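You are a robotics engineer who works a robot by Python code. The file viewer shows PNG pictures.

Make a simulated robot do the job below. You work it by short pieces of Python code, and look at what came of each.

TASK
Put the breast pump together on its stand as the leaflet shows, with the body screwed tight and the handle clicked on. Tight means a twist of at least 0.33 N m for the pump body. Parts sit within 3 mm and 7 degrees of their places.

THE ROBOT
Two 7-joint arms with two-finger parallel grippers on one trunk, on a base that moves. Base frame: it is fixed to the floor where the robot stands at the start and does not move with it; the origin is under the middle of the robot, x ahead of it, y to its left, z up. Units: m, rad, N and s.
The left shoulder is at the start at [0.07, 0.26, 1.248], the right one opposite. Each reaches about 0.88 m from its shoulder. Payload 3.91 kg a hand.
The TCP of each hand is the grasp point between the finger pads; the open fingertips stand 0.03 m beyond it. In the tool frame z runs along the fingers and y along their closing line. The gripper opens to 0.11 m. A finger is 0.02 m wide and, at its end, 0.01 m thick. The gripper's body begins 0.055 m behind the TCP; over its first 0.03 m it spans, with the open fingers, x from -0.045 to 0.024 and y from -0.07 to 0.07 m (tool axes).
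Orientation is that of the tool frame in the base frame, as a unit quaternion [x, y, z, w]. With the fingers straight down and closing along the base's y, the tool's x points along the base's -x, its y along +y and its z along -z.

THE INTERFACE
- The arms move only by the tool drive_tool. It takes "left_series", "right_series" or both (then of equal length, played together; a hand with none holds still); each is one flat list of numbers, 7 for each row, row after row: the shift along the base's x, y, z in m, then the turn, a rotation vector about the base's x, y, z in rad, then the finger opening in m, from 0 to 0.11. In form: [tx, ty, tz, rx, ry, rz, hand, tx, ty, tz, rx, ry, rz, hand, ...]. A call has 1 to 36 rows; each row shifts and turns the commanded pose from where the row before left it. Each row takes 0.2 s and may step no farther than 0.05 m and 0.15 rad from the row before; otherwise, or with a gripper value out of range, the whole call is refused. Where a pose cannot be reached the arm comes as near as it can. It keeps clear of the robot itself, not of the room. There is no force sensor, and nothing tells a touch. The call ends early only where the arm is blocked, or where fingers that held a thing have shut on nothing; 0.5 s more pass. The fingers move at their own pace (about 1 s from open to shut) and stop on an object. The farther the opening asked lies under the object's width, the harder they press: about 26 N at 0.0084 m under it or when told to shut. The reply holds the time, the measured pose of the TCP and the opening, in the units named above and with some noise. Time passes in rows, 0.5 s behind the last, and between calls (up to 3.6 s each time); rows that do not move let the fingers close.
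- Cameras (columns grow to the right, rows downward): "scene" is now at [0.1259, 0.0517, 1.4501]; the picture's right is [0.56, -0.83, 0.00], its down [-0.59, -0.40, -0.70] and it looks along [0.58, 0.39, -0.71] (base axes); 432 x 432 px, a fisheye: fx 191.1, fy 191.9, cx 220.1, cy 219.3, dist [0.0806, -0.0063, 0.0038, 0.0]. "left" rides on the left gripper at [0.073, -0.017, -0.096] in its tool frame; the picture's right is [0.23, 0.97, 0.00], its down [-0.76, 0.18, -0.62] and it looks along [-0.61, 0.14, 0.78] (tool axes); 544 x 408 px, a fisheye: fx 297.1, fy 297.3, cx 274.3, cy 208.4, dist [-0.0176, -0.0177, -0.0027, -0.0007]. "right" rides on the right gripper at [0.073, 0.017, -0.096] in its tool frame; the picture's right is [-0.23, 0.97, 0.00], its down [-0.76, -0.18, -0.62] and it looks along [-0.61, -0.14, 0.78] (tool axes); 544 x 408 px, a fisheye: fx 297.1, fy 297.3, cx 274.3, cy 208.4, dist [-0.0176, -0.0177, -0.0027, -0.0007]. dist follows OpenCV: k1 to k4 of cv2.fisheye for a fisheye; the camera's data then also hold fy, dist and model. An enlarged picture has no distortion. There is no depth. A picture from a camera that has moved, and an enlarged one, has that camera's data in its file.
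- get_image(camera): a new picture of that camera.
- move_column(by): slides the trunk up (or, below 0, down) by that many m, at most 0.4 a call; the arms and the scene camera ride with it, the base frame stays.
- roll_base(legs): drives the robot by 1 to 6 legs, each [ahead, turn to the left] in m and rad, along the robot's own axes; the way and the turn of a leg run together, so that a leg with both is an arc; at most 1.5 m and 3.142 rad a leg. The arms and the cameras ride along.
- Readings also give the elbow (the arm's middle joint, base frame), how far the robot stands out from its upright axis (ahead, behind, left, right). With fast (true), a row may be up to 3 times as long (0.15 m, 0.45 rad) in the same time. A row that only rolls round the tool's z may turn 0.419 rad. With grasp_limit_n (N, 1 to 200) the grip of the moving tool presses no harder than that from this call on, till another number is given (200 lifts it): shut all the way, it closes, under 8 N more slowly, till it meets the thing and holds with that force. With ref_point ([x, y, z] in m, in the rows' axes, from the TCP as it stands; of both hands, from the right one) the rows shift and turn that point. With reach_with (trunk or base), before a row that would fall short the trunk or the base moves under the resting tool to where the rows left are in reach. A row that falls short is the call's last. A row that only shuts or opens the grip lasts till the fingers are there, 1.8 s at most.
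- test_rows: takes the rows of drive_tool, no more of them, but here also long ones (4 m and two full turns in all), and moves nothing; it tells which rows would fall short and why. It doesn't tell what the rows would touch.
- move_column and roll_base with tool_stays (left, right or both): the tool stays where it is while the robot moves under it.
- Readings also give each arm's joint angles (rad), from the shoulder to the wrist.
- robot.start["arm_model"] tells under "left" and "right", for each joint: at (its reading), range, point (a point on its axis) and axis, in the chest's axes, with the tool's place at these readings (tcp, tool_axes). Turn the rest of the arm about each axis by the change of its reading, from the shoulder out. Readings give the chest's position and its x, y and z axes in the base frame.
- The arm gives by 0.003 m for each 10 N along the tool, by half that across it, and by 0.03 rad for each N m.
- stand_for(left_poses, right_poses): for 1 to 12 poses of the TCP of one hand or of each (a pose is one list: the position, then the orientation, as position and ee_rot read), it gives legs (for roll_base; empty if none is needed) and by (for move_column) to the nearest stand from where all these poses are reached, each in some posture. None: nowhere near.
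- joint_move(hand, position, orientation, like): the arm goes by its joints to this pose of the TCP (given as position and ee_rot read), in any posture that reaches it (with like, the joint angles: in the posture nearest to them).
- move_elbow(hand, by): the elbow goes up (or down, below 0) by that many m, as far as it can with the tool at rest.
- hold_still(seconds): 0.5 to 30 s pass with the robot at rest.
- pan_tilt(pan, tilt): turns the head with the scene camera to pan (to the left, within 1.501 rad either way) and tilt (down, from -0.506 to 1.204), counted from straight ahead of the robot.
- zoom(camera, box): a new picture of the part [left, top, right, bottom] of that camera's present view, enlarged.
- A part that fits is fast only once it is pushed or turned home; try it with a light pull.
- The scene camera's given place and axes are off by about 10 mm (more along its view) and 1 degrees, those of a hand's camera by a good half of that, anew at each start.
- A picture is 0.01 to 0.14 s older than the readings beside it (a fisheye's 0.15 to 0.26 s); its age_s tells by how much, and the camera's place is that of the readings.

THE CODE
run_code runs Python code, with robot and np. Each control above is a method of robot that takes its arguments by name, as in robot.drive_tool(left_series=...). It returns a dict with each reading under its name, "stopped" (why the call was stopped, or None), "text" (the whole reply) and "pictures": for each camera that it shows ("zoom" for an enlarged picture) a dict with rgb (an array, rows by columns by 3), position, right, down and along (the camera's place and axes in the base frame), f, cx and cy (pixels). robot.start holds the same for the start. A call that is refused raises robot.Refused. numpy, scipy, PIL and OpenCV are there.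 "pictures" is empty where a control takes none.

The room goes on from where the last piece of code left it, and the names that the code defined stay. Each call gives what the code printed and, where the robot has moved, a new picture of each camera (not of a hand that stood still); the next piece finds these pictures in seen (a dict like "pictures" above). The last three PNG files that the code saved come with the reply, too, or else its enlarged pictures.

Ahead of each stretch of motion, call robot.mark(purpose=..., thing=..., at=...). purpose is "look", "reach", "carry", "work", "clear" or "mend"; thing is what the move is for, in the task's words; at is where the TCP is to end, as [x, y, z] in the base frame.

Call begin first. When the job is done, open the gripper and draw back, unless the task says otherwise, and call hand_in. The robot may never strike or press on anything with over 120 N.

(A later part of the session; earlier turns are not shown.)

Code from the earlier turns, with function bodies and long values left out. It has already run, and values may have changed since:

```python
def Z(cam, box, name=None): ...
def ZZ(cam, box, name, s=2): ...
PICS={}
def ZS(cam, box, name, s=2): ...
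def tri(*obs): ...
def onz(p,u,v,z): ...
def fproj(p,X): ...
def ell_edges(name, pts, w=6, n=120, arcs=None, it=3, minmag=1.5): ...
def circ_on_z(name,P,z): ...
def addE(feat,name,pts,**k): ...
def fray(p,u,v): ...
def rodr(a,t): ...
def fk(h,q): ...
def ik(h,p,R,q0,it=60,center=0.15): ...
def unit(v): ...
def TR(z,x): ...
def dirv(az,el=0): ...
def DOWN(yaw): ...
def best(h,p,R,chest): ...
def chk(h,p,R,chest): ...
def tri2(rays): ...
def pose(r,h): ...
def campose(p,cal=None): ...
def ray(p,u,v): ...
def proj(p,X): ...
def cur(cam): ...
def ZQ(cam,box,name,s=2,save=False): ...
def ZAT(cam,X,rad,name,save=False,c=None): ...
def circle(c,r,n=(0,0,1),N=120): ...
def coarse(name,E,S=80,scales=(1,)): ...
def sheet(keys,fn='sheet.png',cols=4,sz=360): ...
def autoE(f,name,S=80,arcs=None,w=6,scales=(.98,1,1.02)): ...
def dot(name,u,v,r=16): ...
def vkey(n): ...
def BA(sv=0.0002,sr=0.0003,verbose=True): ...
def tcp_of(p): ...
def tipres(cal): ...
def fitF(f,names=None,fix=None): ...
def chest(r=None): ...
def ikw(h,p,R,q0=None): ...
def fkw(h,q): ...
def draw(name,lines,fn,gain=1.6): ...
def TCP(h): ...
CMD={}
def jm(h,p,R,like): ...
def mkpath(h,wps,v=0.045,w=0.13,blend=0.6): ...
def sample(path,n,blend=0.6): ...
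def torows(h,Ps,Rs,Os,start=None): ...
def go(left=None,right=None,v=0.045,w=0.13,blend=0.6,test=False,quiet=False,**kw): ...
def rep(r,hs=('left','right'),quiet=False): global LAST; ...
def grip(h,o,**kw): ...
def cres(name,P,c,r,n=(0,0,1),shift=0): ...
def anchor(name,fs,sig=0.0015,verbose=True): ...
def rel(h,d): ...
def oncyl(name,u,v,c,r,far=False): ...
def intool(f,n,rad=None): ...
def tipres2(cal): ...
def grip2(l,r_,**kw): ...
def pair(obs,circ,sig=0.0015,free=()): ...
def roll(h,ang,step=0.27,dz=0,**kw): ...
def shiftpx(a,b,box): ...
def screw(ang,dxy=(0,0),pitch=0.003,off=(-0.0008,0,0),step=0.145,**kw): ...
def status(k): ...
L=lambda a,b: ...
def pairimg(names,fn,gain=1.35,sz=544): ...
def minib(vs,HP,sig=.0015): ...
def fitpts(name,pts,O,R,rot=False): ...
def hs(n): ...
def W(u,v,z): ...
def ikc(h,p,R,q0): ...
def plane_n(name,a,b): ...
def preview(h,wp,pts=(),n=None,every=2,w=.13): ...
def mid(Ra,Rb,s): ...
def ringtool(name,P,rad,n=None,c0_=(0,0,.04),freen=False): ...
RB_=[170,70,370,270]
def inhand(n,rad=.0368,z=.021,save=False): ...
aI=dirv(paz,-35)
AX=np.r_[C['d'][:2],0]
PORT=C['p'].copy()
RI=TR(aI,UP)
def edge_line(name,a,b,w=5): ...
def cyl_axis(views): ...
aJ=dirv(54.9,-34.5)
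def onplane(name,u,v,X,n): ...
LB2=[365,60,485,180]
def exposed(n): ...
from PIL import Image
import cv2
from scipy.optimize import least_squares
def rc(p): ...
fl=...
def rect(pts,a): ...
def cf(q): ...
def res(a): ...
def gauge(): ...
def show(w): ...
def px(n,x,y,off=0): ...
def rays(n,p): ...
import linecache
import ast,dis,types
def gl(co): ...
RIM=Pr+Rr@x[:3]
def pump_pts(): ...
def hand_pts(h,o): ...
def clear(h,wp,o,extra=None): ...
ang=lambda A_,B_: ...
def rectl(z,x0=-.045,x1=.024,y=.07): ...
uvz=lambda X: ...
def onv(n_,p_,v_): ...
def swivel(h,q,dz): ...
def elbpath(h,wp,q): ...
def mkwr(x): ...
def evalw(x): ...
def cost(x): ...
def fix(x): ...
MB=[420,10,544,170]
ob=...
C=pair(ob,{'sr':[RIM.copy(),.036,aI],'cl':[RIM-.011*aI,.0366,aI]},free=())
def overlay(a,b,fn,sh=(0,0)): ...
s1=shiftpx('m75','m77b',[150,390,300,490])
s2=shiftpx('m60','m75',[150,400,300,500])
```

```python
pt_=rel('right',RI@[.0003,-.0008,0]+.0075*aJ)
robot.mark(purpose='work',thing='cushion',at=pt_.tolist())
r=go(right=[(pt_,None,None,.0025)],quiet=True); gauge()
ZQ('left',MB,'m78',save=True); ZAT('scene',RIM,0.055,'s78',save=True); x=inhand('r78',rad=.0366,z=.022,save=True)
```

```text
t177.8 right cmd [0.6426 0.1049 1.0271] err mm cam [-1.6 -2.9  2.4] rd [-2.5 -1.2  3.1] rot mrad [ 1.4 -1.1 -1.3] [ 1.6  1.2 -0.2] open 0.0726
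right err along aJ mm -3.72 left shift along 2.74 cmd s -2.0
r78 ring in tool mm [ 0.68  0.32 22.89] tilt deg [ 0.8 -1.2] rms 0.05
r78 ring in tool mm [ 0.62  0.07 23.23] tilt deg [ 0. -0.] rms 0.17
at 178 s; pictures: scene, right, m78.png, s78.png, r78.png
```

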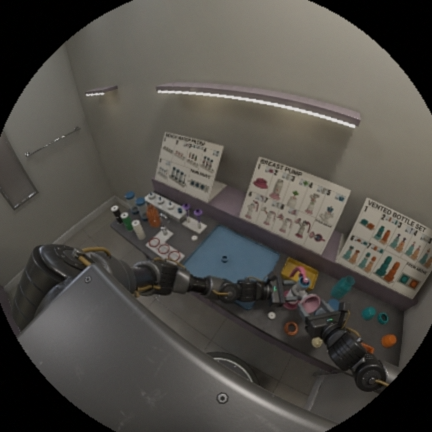

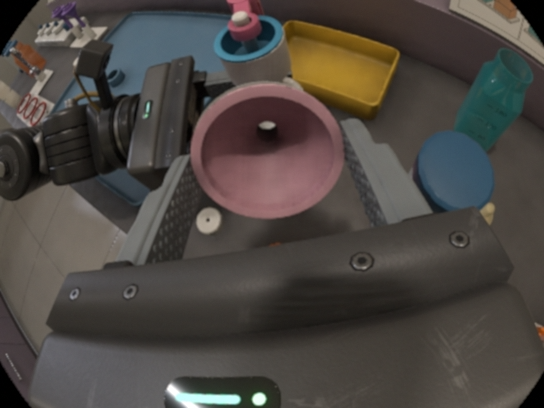

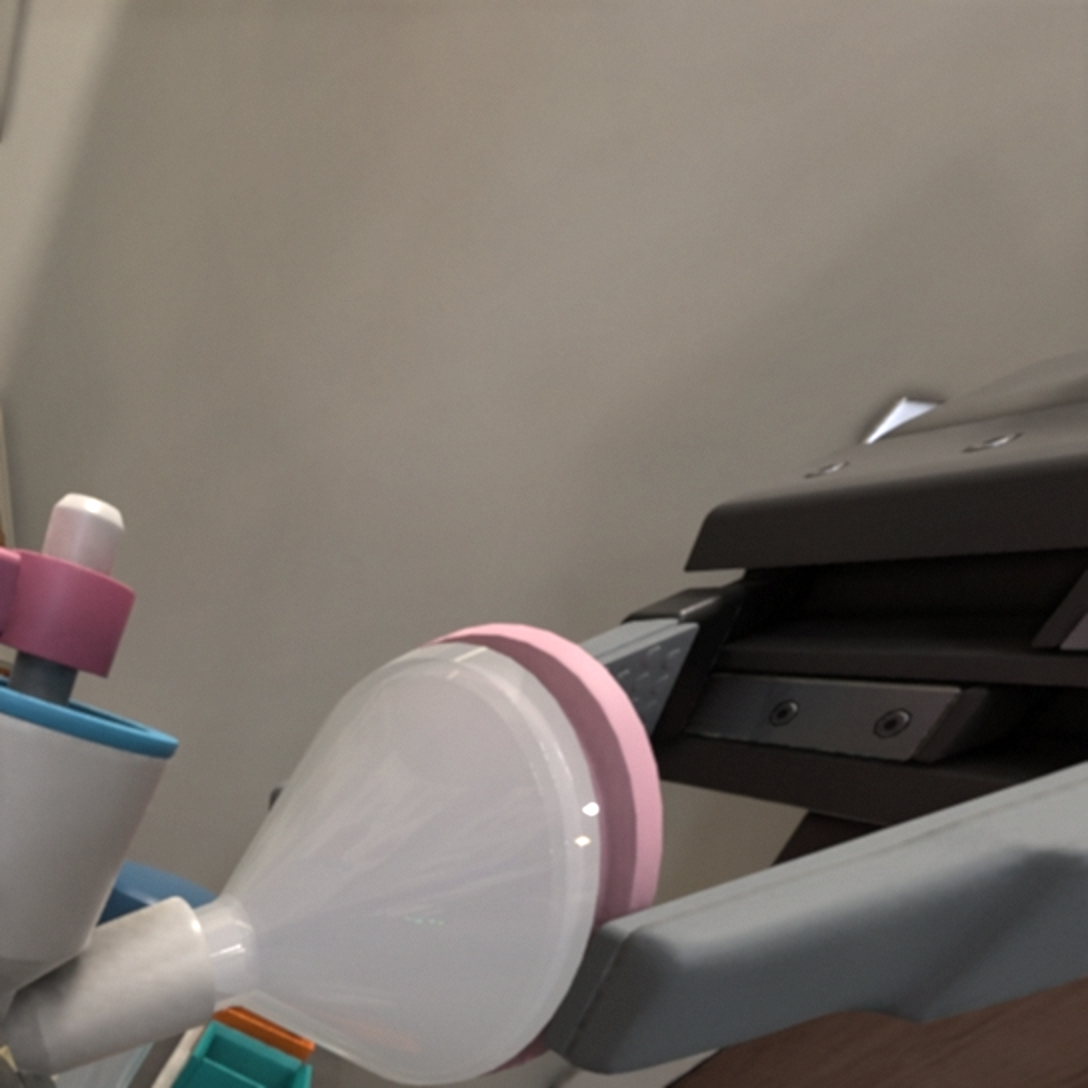

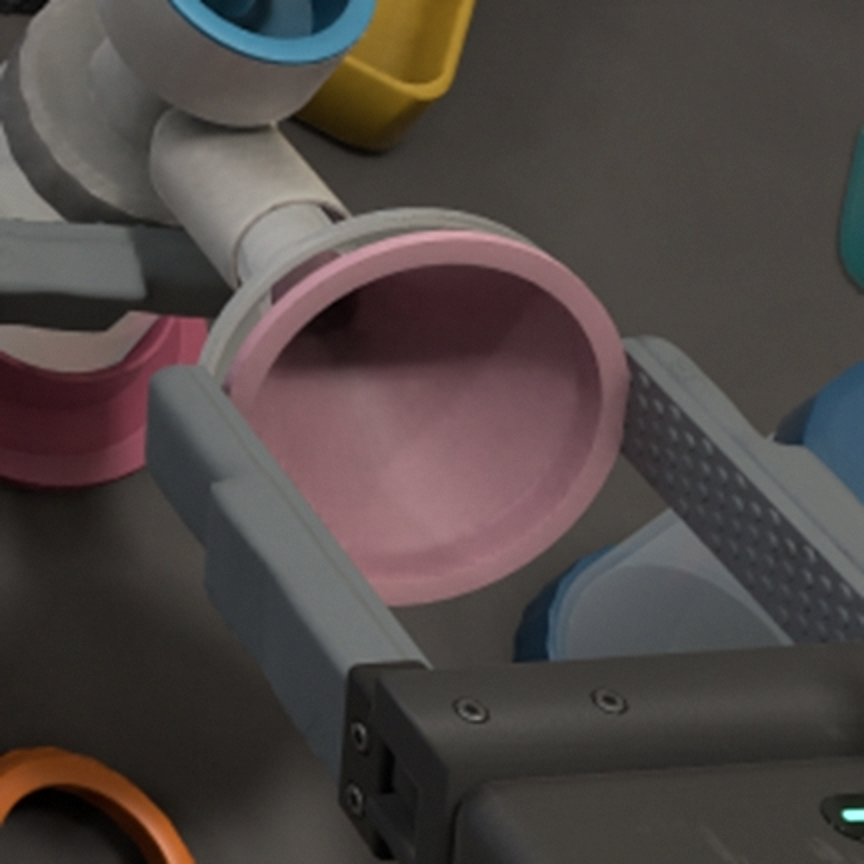

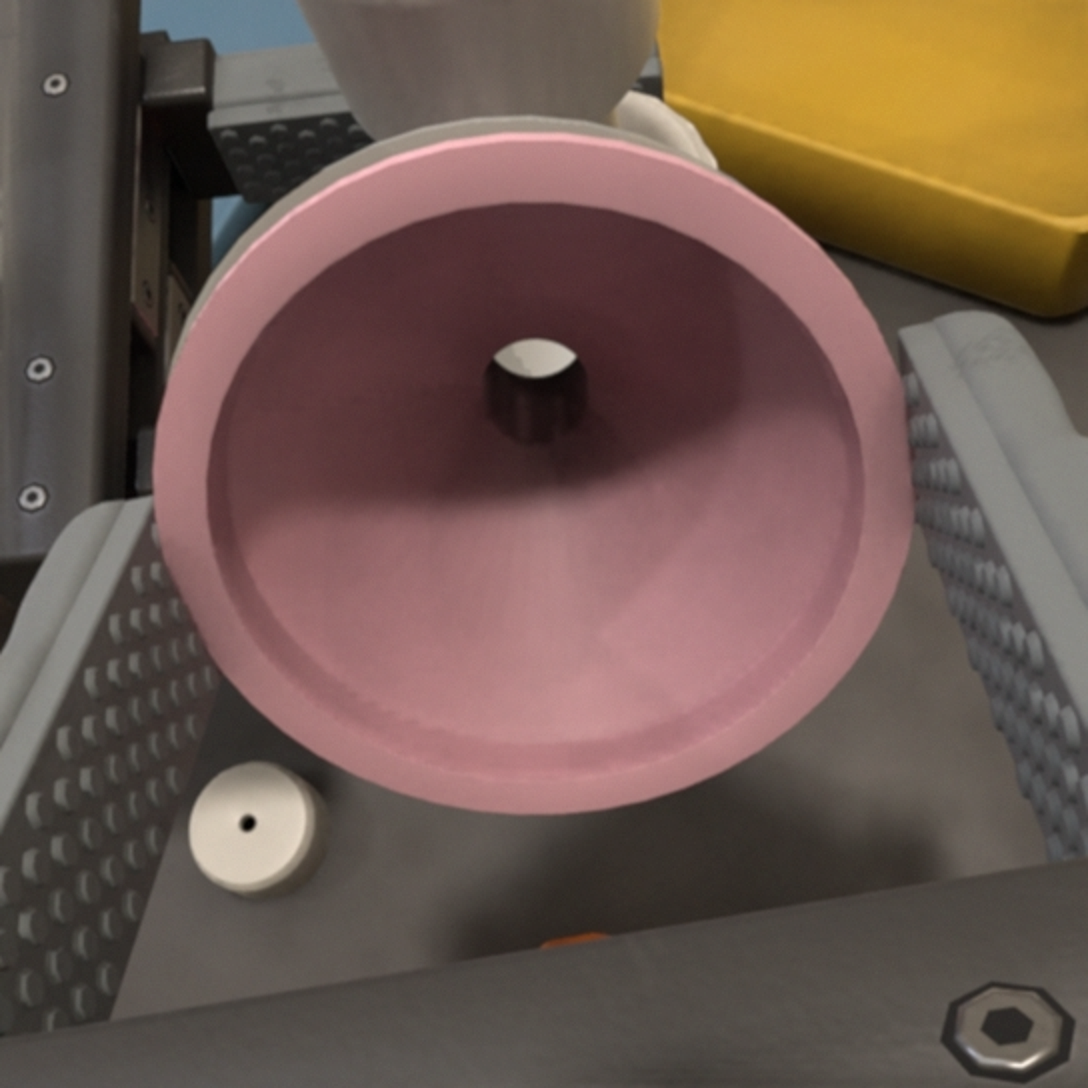

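```python
pk=CMD['right'][0]-0.0070*aJ    # fingertips just touching the shield's rim
robot.mark(purpose='work',thing='cushion',at=(pk-.002*aJ).tolist())
r=go(right=[(pk,None,0.082,.004)],blend=.3,quiet=True); gauge()
assert r['right_opening']>.079
ZQ('left',MB,'m79',save=True); ZAT('scene',RIM,0.055,'s79',save=True); x=inhand('r79',rad=.0366,z=.025,save=True)
```

```text
t178.6 right cmd [0.6392 0.1002 1.031 ] err mm cam [ 0.8 -0.1 -1. ] rd [ 0.5 -0.3  0.3] rot mrad [ 2.1 -1.1 -2.1] [ 1.6  1.2 -0.2] open 0.0815
right err along aJ mm -0.10 left shift along -1.47 cmd s -9.0
r79 ring in tool mm [-1.16 -0.34 24.48] tilt deg [-0.9 -0.1] rms 0.12
r79 ring in tool mm [-0.94 -0.23 23.82] tilt deg [-0.  0.] rms 0.15
at 179 s; pictures: scene, right, left, m79.png, s79.png, r79.png
```

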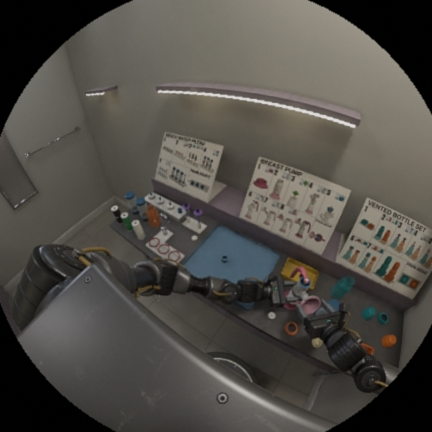

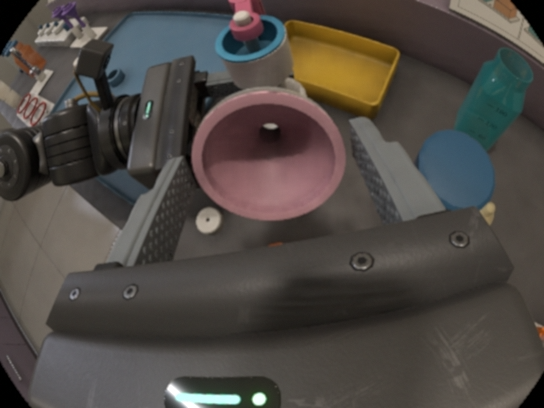

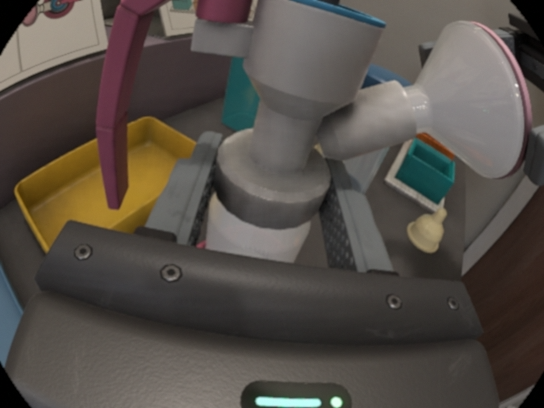

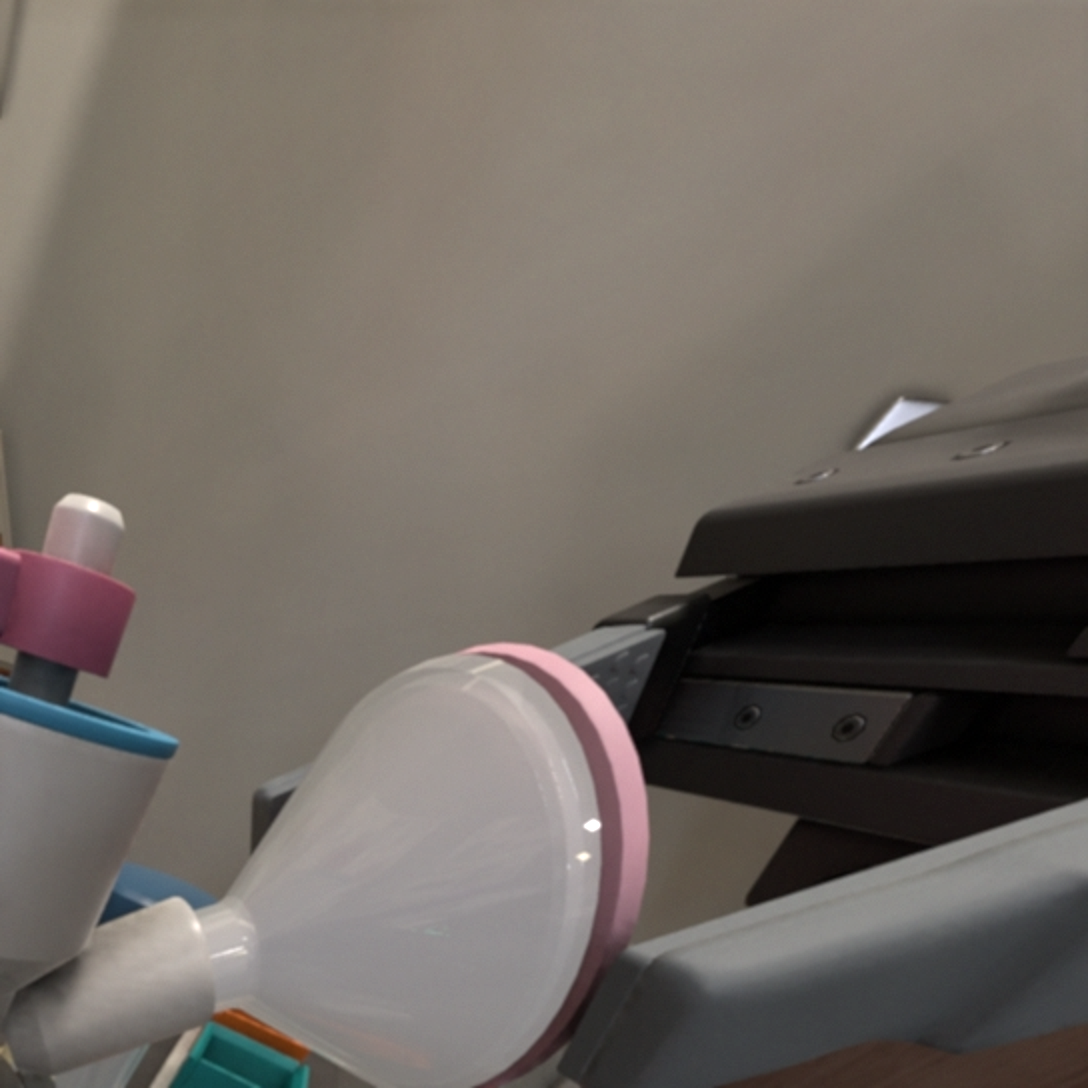

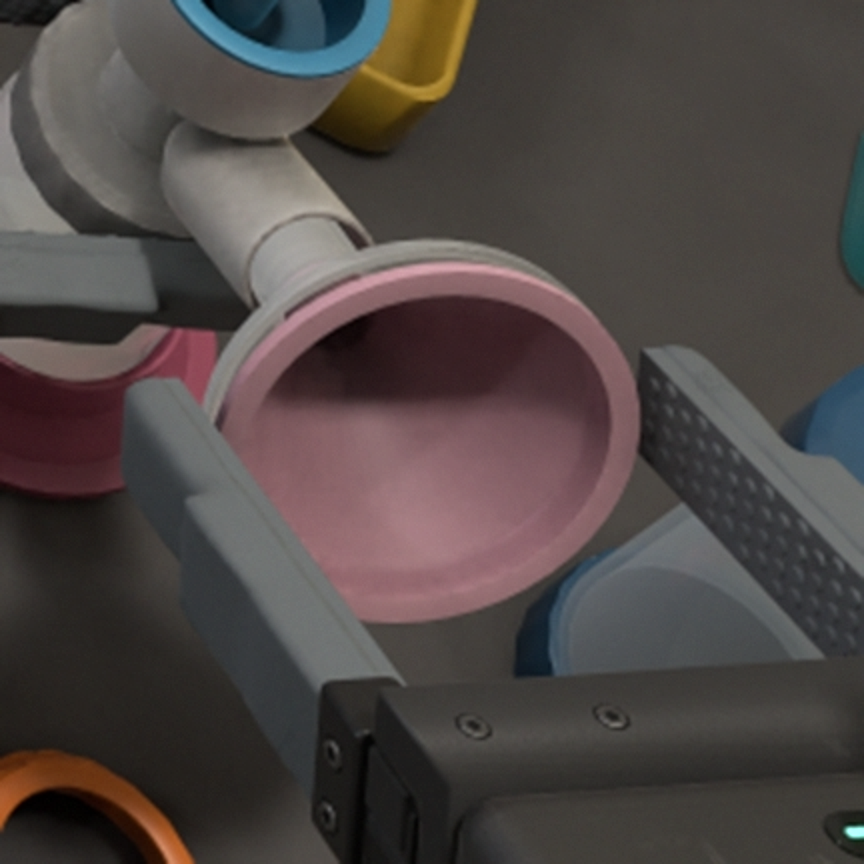

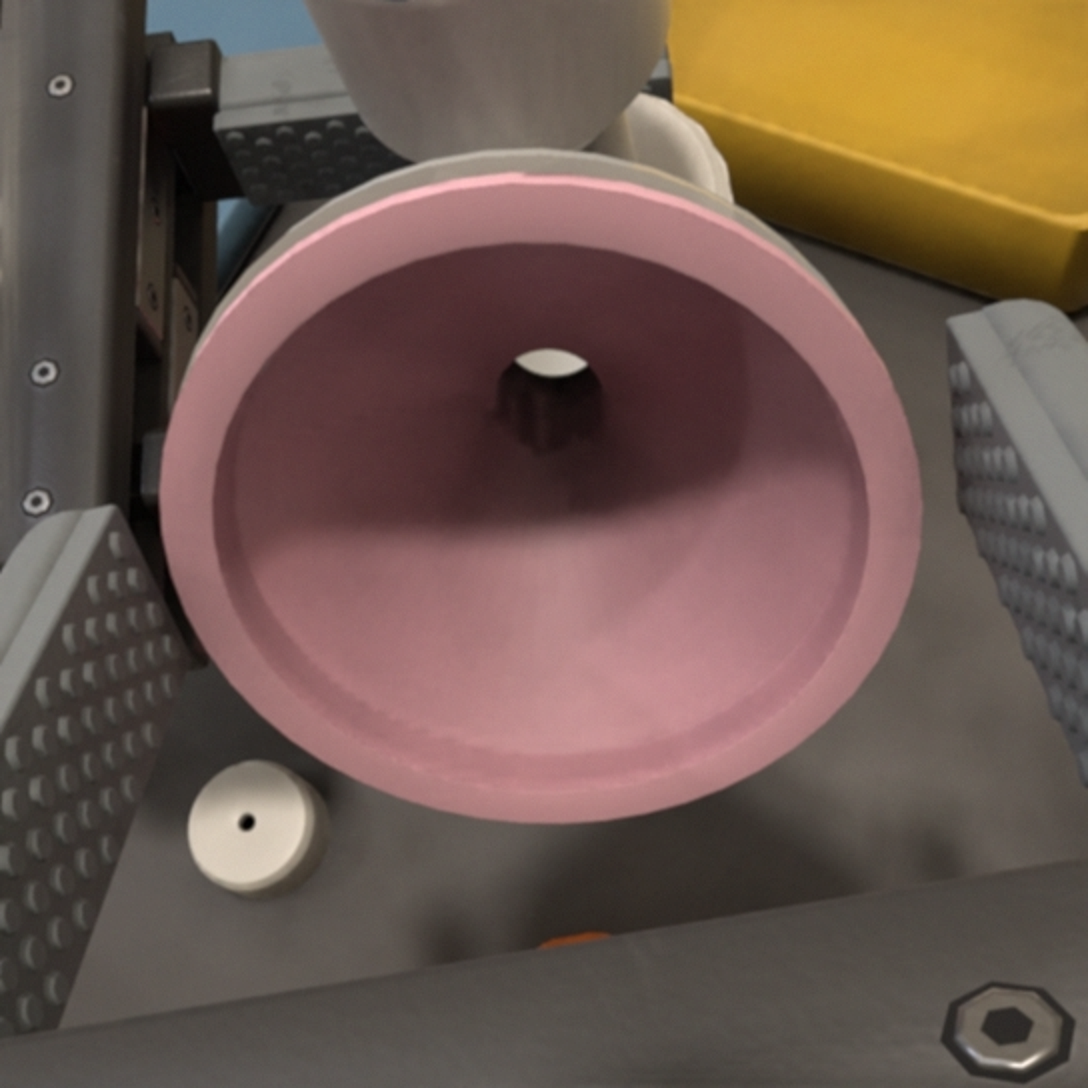

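```python
pp=pk+0.0035*aJ+RI@[-.0005,0,0]
robot.mark(purpose='work',thing='cushion',at=pp.tolist())
r=go(right=[(pk-0.011*aJ,None,None,.008)],blend=.3,quiet=True)
x=inhand('r80',rad=.0366,z=.034); assert x[2]>.0315
r=grip('right',0.060)
r=go(right=[(pp,None,None,.003)],quiet=True); gauge()
ZQ('left',MB,'m81',save=True); ZAT('scene',RIM,0.055,'s81',save=True); ZQ('right',RB_,'r81',save=True);
```

```text
t179.6 right cmd [0.634  0.0927 1.0373] err mm cam [-0.4 -0.4 -0.4] rd [ 0.2 -0.6  0.8] rot mrad [ 2.  -0.2 -2.1] [ 1.6  1.2 -0.2] open 0.0815
r80 ring in tool mm [-1.94 -0.71 36.3 ] tilt deg [-0.5  0.2] rms 0.12
r80 ring in tool mm [-1.85 -0.64 36.02] tilt deg [-0.  0.] rms 0.13
t180.4 right cmd [0.634  0.0927 1.0373] err mm cam [-0.2 -0.3 -0.6] rd [ 0.4 -0.5  0.7] rot mrad [ 1.9 -0.2 -2.1] [ 0.8 -1.1 -1.4] open 0.0596
t182.1 right cmd [0.6407 0.1023 1.0287] err mm cam [-1.7 -2.7  3. ] rd [-1.8 -3.3  4.2] rot mrad [11.7 -7.9 -5. ] [ 9.8 -6.6 -3. ] open 0.0598
right err along aJ mm -5.48 left shift along 1.31 cmd s -5.5
at 182 s; pictures: scene, right, m81.png, s81.png, r81.png
```

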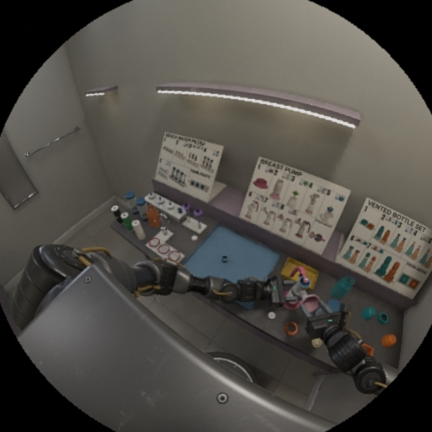

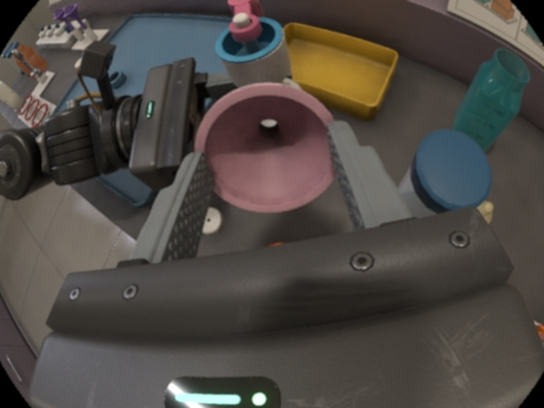

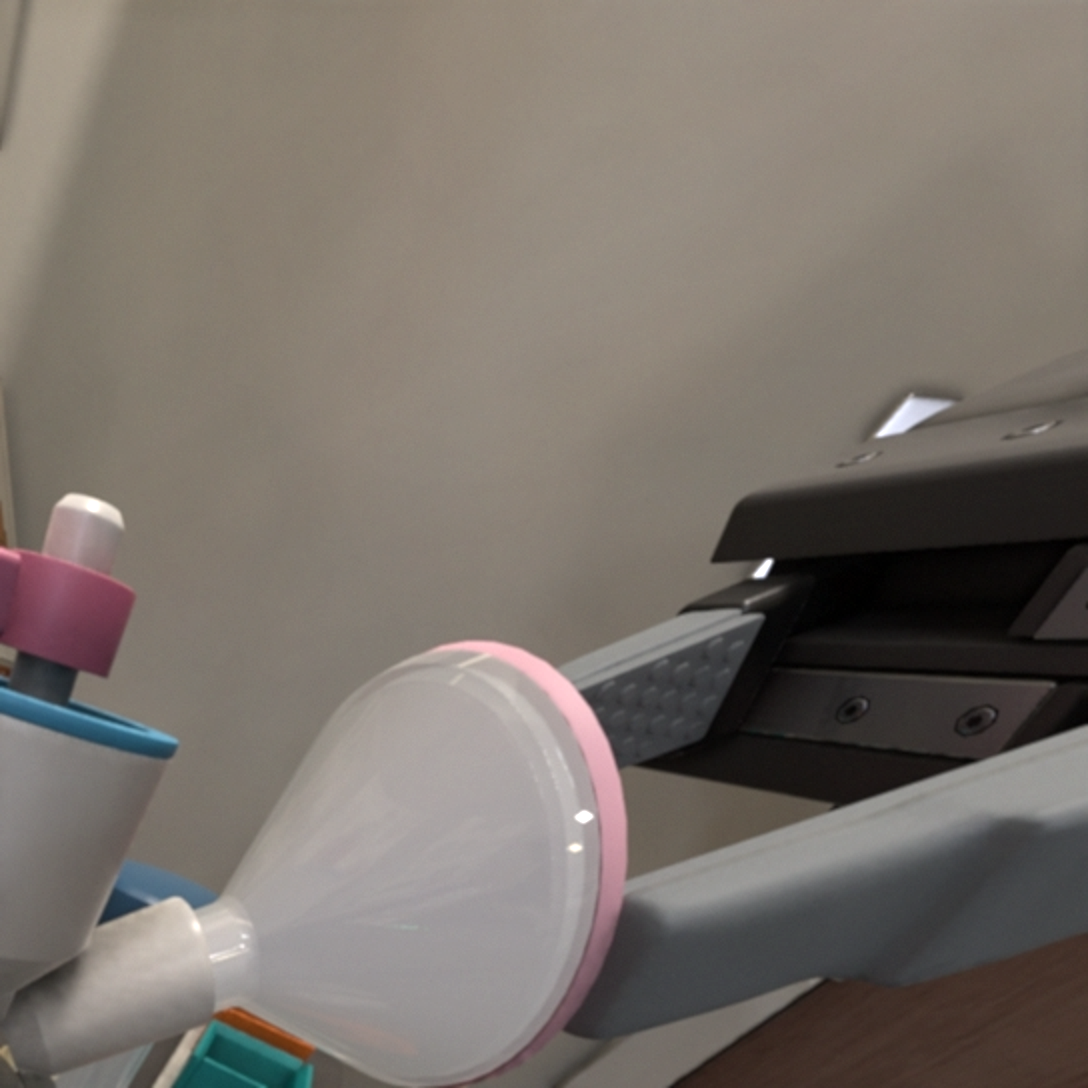

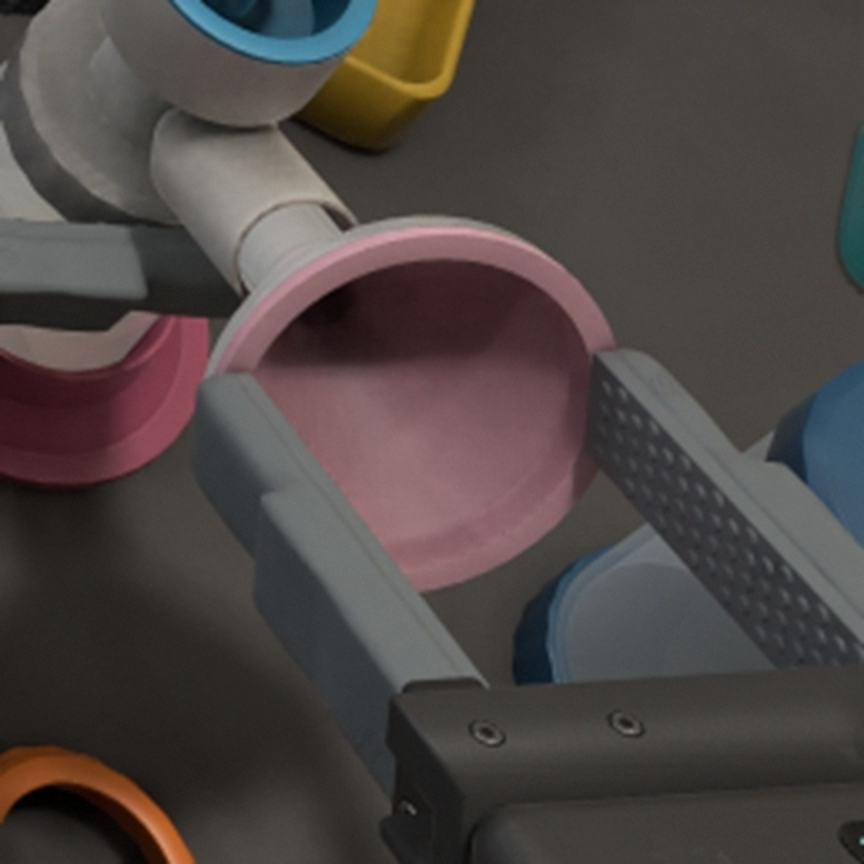

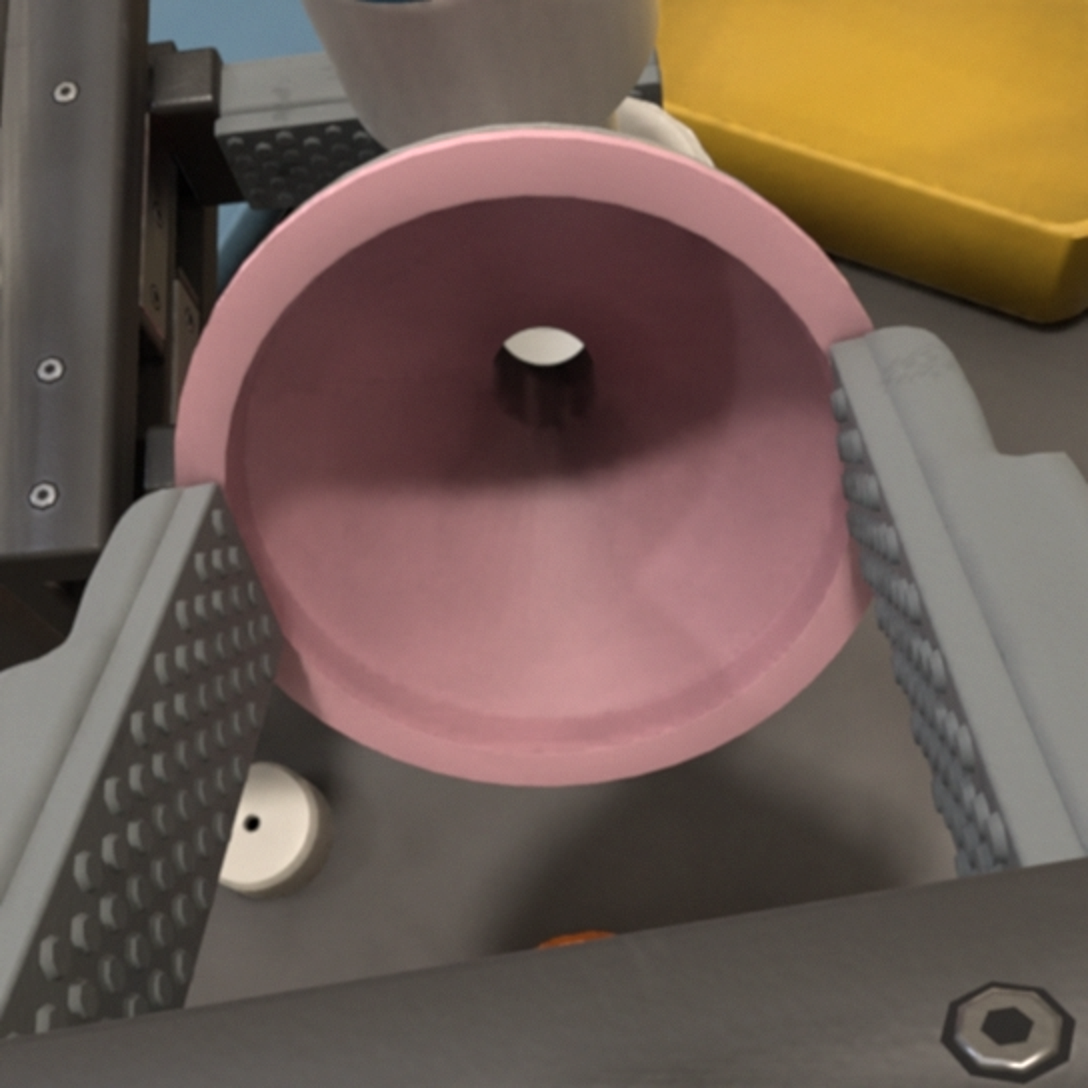

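```python
ZAT('scene',(RIM+AX+[0,0,1.02])/2,0.075,'s82',save=True); ZQ('right',[170,5,370,215],'r82',save=True); ZQ('left',[270,0,544,200],'l82',save=True)
for i in range(1,101):
    s_=''.join(linecache.getlines('code%d'%i))
    for nd in ast.parse(s_).body:
        if isinstance(nd,ast.FunctionDef) and nd.name in('pair',): print(i,ast.get_source_segment(s_,nd))
```

```text
39 def pair(obs,circ,sig=0.0015,ref=None):
    """obs: {(feat,name):pts}; circ: {feat:[c,r,n]} ; solves centres with a free shift per view"""
    fs=list(circ); vs=sorted({k[1] for k in obs})
    def res(x):
        out=[cres(n,np.array(P,float),x[3*fs.index(f):][:3],circ[f][1],circ[f][2] if len(circ[f])>2 else UP,shift=x[3*len(fs)+3*vs.index(n):][:3])/0.00015 for (f,n),P in obs.items()]
        return np.concatenate(out+[x[3*len(fs):]/sig])
    s=least_squares(res,np.r_[np.ravel([circ[f][0] for f in fs]),np.zeros(3*len(vs))],x_scale=.001,loss='soft_l1')
    C={f:s.x[3*i:3*i+3] for i,f in enumerate(fs)}; print(C,'rms %.2f'%(np.sqrt((s.fun**2).mean())*.15),'shifts',dict(zip(vs,(s.x[3*len(fs):].reshape(-1,3)*1000).round(1))))
    return C
45 def pair(obs,circ,sig=0.0015,free=()):
    fs=list(circ); vs=sorted({k[1] for k in obs}); i1=3*len(fs); i2=i1+3*len(vs)
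    def res(x):
        rad=lambda f:x[i2+list(free).index(f)] if f in free else circ[f][1]
        out=[cres(n,np.array(P,float),x[3*fs.index(f):][:3],rad(f),circ[f][2] if len(circ[f])>2 else UP,shift=x[i1+3*vs.index(n):][:3])/0.00015 for (f,n),P in obs.items()]
        return np.concatenate(out+[x[i1:i2]/sig])
    s=least_squares(res,np.r_[np.ravel([circ[f][0] for f in fs]),np.zeros(3*len(vs)),[circ[f][1] for f in free]],x_scale=.001,loss='soft_l1')
    C={f:s.x[3*i:3*i+3] for i,f in enumerate(fs)}; print(C,'radii',s.x[i2:],'rms %.2f'%(np.sqrt((s.fun**2).mean())*.15),'shifts',dict(zip(vs,(s.x[i1:i2].reshape(-1,3)*1000).round(1))))
    C['_shift']=dict(zip(vs,s.x[i1:i2].reshape(-1,3))); return C
at 182 s; pictures: s82.png, r82.png, l82.png
```

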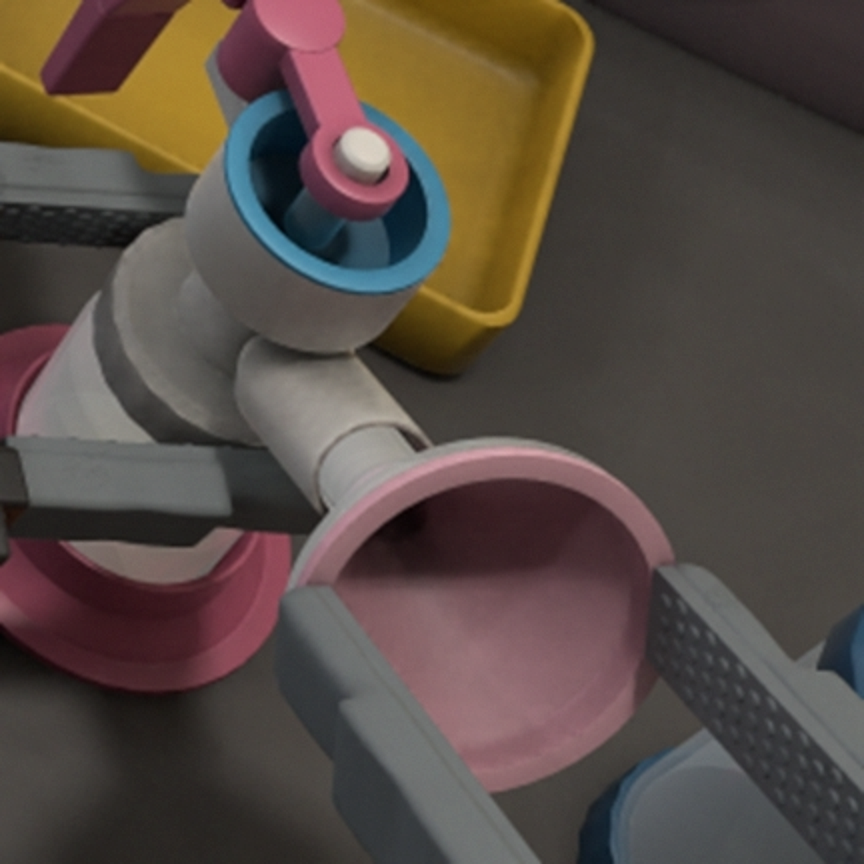

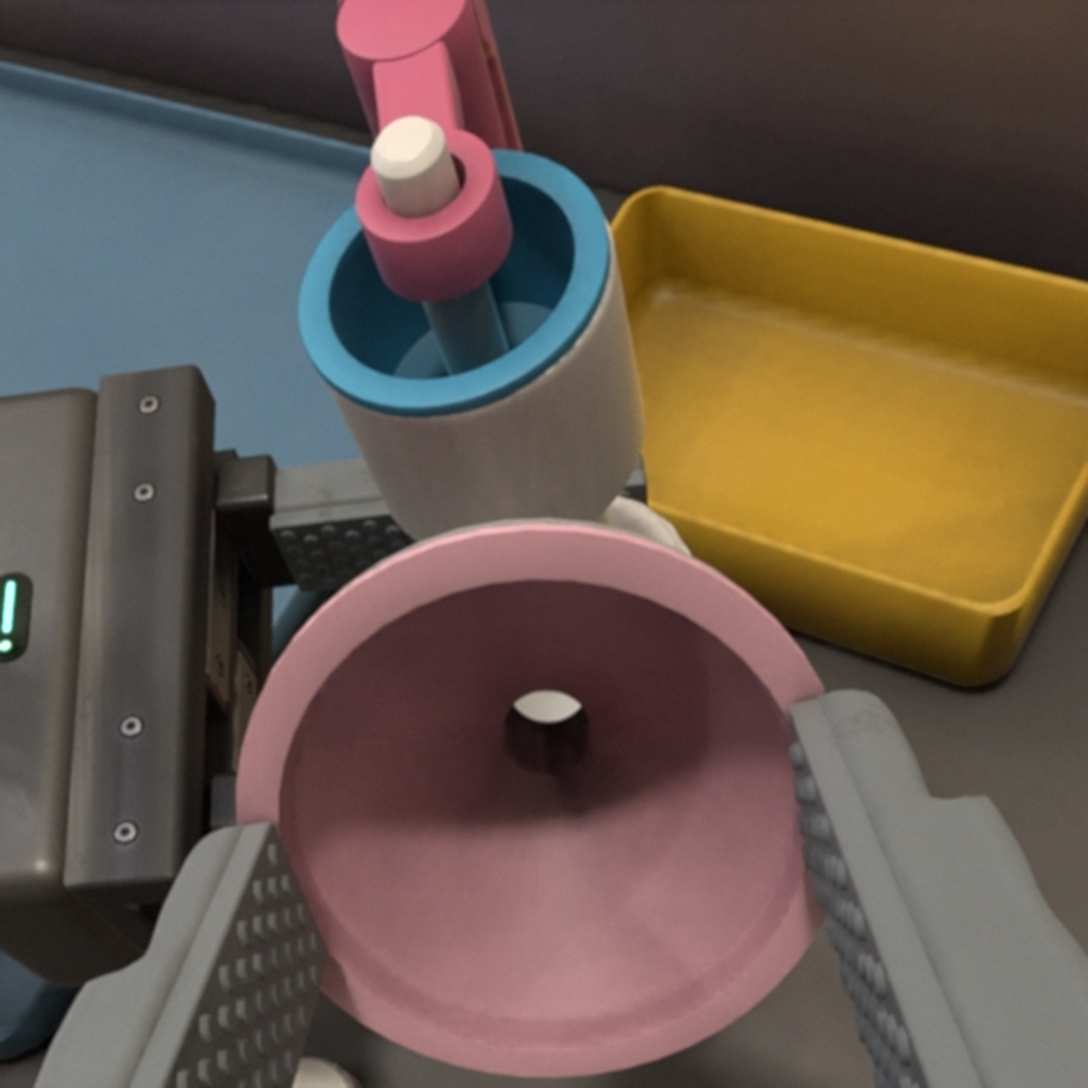

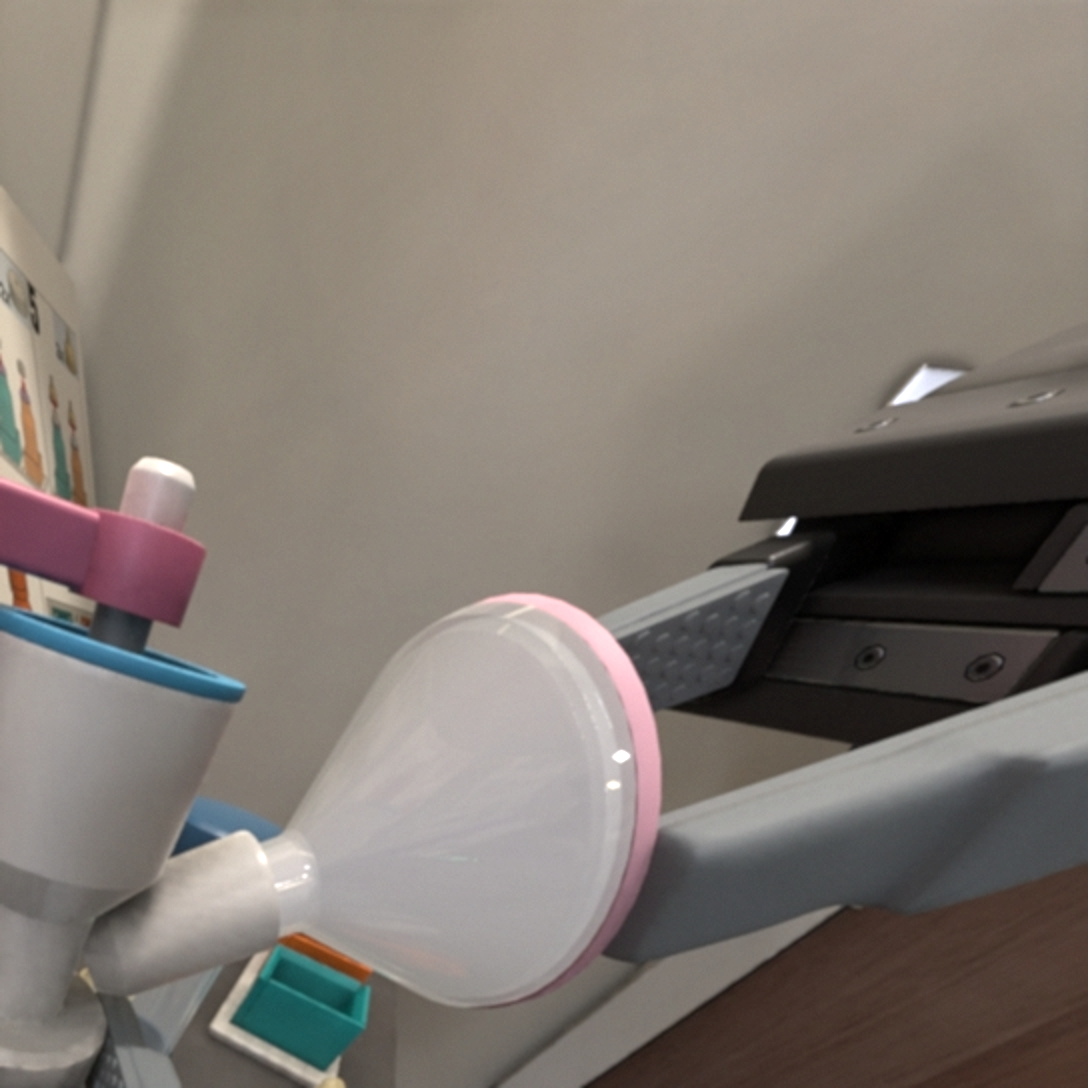

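```python
ob={('cl','s82'):[(312,580),(345,530),(400,484),(490,456),(570,466),(630,500),(668,560),(635,712),(590,755),(540,781),(500,792)],
('cl','r82'):[(237,810),(255,710),(320,615),(420,552),(545,530),(660,552),(760,610),(815,680),(810,945),(740,1015),(650,1060),(545,1076),(430,1057),(345,1012)],
('cl','l82'):[(530,594),(575,608),(615,640),(645,690),(660,760),(657,840),(632,905),(590,963)],
('d','s82'):[(228,160),(245,110),(275,93),(410,135),(440,180),(449,225),(425,268),(370,288),(300,267),(245,215)],
('d','r82'):[(300,310),(315,255),(350,212),(510,150),(570,172),(603,215),(605,270),(570,335),(500,388),(420,407),(350,388),(312,350)],
('d','l82'):[(20,610),(100,641),(170,668),(230,686),(246,686),(200,666),(160,653)],
('p','s82'):[(313,480),(322,448),(350,425),(385,418),(415,428),(320,505)],
('p','l82'):[(252,833),(266,853),(276,885),(280,920),(277,940)]}
C=pair(ob,{'cl':[RIM.copy(),.0366,aI],'d':[AX+[0,0,1.0255],.0213],'p':[PORT.copy(),.0127,aI]},free=('cl','d'))
print('lip-axis horizontal',np.hypot(*(C['cl']-C['d'])[:2])*1000,'port-axis',np.hypot(*(C['p']-C['d'])[:2])*1000,'lip-port in port frame',RI.T@(C['cl']-C['p'])*1000)
# leaflet, rectified by its own frame lines and the flange
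Pl_=PICS['lf1']; f=Pl_['f'];cx=Pl_['cx'];cy=Pl_['cy']
La=[(0,200),(607,1087)];Lb=[(672,266),(1078,1087)];Lc=[(178,0),(672,266)]
def res2(a):
    q_=rect(fl,a)[0];c0,r0=cf(q_); D=[unit(np.diff(rect(L_,a)[0],axis=0)[0]) for L_ in (La,Lb,Lc)]
    return np.r_[(np.linalg.norm(q_-c0,axis=1)-r0)/r0,3*(D[0][0]*D[1][1]-D[0][1]*D[1][0]),3*D[0]@D[2]]
s=least_squares(res2,[.98,3.34]);q_,n,e1,e2=rect(fl,s.x);c0,r0=cf(q_);print(s.x,s.fun.round(3))
c0=rect([(713,764)],s.x)[0][0];k=r0/42.8/8
u,v=np.meshgrid(np.arange(1600)-900,np.arange(800)-400)
hd=rect([(908,807)],s.x)[0][0]-c0;hd/=np.linalg.norm(hd);hp=np.array([-hd[1],hd[0]])
Q=c0+k*(u[...,None]*hd+v[...,None]*hp);X=Q[...,:1]*e1+Q[...,1:]*e2+n
im=cv2.remap(Pl_['rgb'],(X[...,0]/X[...,2]*f+cx).astype(np.float32),(X[...,1]/X[...,2]*f+cy).astype(np.float32),cv2.INTER_CUBIC)
Image.fromarray(np.clip(im*1.6,0,255).astype(np.uint8)).save('rect.png')
```

```text
{'cl': array([0.6526, 0.1186, 1.0147]), 'd': array([0.6995, 0.1842, 1.0247]), 'p': array([0.6736, 0.1468, 0.9935])} radii [0.0359 0.0211] rms 0.22 shifts {'l82': array([ 0.3,  0.1, -0.2]), 'r82': array([-0.3, -0.4,  0.1]), 's82': array([0. , 0.3, 0. ])}
lip-axis horizontal 80.58271739606216 port-axis 45.4487694010051 lip-port in port frame [ -2.7518  -0.7742 -40.9655]
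[0.9344 3.2129] [-0.027 -0.022 -0.015 -0.011  0.008  0.049  0.042 -0.027 -0.041 -0.022
 -0.01   0.001  0.027  0.031  0.017 -0.002 -0.007 -0.068  0.016]
at 182 s; pictures: rect.png
```

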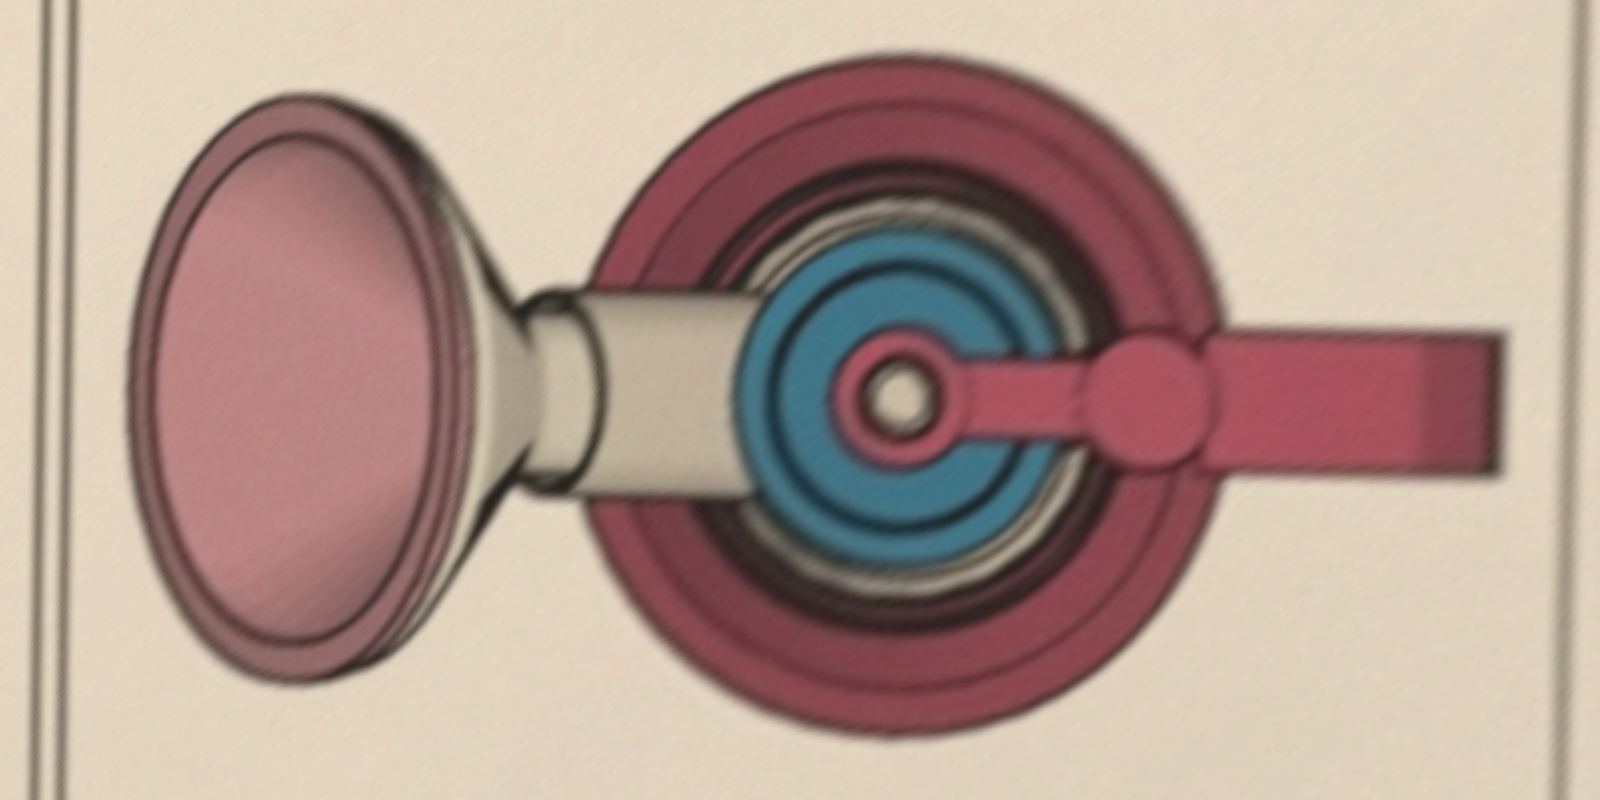

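```python
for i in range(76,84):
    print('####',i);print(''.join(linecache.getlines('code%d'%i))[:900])
pairimg(['l36','l37','l38'],'cmp.png',1.3,500)
pairimg(['z36','z37','z38'],'cmp2.png',1.3,500)
```

```text
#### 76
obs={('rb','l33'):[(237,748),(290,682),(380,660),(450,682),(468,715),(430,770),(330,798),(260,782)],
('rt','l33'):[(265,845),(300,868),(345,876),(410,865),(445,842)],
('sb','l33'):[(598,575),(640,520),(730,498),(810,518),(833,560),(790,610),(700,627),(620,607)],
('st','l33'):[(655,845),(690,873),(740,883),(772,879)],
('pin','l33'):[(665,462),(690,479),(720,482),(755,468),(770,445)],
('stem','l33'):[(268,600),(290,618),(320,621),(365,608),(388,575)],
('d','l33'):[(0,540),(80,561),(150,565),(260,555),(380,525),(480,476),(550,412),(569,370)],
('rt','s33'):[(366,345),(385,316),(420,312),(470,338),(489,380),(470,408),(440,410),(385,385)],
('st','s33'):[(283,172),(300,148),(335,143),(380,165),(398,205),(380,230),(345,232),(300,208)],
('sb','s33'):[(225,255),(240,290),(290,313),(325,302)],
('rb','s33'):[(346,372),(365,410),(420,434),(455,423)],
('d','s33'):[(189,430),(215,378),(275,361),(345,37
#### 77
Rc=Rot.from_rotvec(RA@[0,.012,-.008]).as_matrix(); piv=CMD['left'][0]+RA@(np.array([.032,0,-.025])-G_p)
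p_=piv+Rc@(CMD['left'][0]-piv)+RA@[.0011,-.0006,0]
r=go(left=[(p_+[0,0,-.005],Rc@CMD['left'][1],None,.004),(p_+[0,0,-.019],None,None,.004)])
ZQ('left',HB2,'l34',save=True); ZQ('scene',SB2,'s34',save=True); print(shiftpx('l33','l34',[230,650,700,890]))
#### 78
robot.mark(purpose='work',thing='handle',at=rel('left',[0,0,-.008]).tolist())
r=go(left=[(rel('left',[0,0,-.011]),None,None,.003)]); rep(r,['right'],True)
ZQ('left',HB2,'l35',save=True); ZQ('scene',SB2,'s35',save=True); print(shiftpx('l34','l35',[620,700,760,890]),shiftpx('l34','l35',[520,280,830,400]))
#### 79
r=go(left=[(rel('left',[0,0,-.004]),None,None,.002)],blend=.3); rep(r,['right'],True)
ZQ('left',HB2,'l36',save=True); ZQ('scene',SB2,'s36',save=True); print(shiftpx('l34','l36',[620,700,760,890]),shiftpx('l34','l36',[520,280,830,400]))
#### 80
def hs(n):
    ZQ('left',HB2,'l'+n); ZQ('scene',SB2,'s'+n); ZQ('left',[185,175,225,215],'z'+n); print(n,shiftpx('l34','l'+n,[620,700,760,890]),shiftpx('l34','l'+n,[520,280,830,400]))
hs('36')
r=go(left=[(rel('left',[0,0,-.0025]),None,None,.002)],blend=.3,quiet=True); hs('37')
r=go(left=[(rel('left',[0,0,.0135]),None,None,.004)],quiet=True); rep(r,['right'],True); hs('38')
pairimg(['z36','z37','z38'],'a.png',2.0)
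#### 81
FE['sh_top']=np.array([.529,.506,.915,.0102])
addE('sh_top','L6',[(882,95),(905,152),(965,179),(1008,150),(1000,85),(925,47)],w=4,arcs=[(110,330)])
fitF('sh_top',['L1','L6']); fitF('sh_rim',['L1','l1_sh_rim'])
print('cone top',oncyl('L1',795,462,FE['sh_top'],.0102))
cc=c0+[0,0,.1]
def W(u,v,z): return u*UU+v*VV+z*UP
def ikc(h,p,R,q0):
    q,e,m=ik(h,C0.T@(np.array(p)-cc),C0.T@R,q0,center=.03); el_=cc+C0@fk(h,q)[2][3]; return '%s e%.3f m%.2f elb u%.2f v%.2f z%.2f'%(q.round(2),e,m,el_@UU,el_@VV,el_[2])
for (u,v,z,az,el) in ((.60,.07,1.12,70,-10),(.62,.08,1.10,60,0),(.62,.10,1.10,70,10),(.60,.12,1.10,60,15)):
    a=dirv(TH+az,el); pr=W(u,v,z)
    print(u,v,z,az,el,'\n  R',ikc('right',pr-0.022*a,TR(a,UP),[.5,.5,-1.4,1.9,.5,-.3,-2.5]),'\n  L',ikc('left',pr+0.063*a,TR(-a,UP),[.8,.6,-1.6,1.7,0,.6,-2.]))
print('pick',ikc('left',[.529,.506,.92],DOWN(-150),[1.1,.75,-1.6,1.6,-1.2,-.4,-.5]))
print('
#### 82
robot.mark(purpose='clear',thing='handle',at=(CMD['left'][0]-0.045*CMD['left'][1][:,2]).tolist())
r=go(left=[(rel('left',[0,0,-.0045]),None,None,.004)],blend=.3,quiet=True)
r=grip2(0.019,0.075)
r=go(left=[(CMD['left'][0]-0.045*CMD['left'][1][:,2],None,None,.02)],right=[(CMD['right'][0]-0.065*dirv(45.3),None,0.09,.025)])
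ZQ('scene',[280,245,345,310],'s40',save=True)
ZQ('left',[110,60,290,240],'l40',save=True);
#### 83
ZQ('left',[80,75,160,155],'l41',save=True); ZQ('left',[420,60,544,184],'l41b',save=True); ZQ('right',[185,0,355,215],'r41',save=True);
at 182 s; pictures: cmp.png, cmp2.png
```

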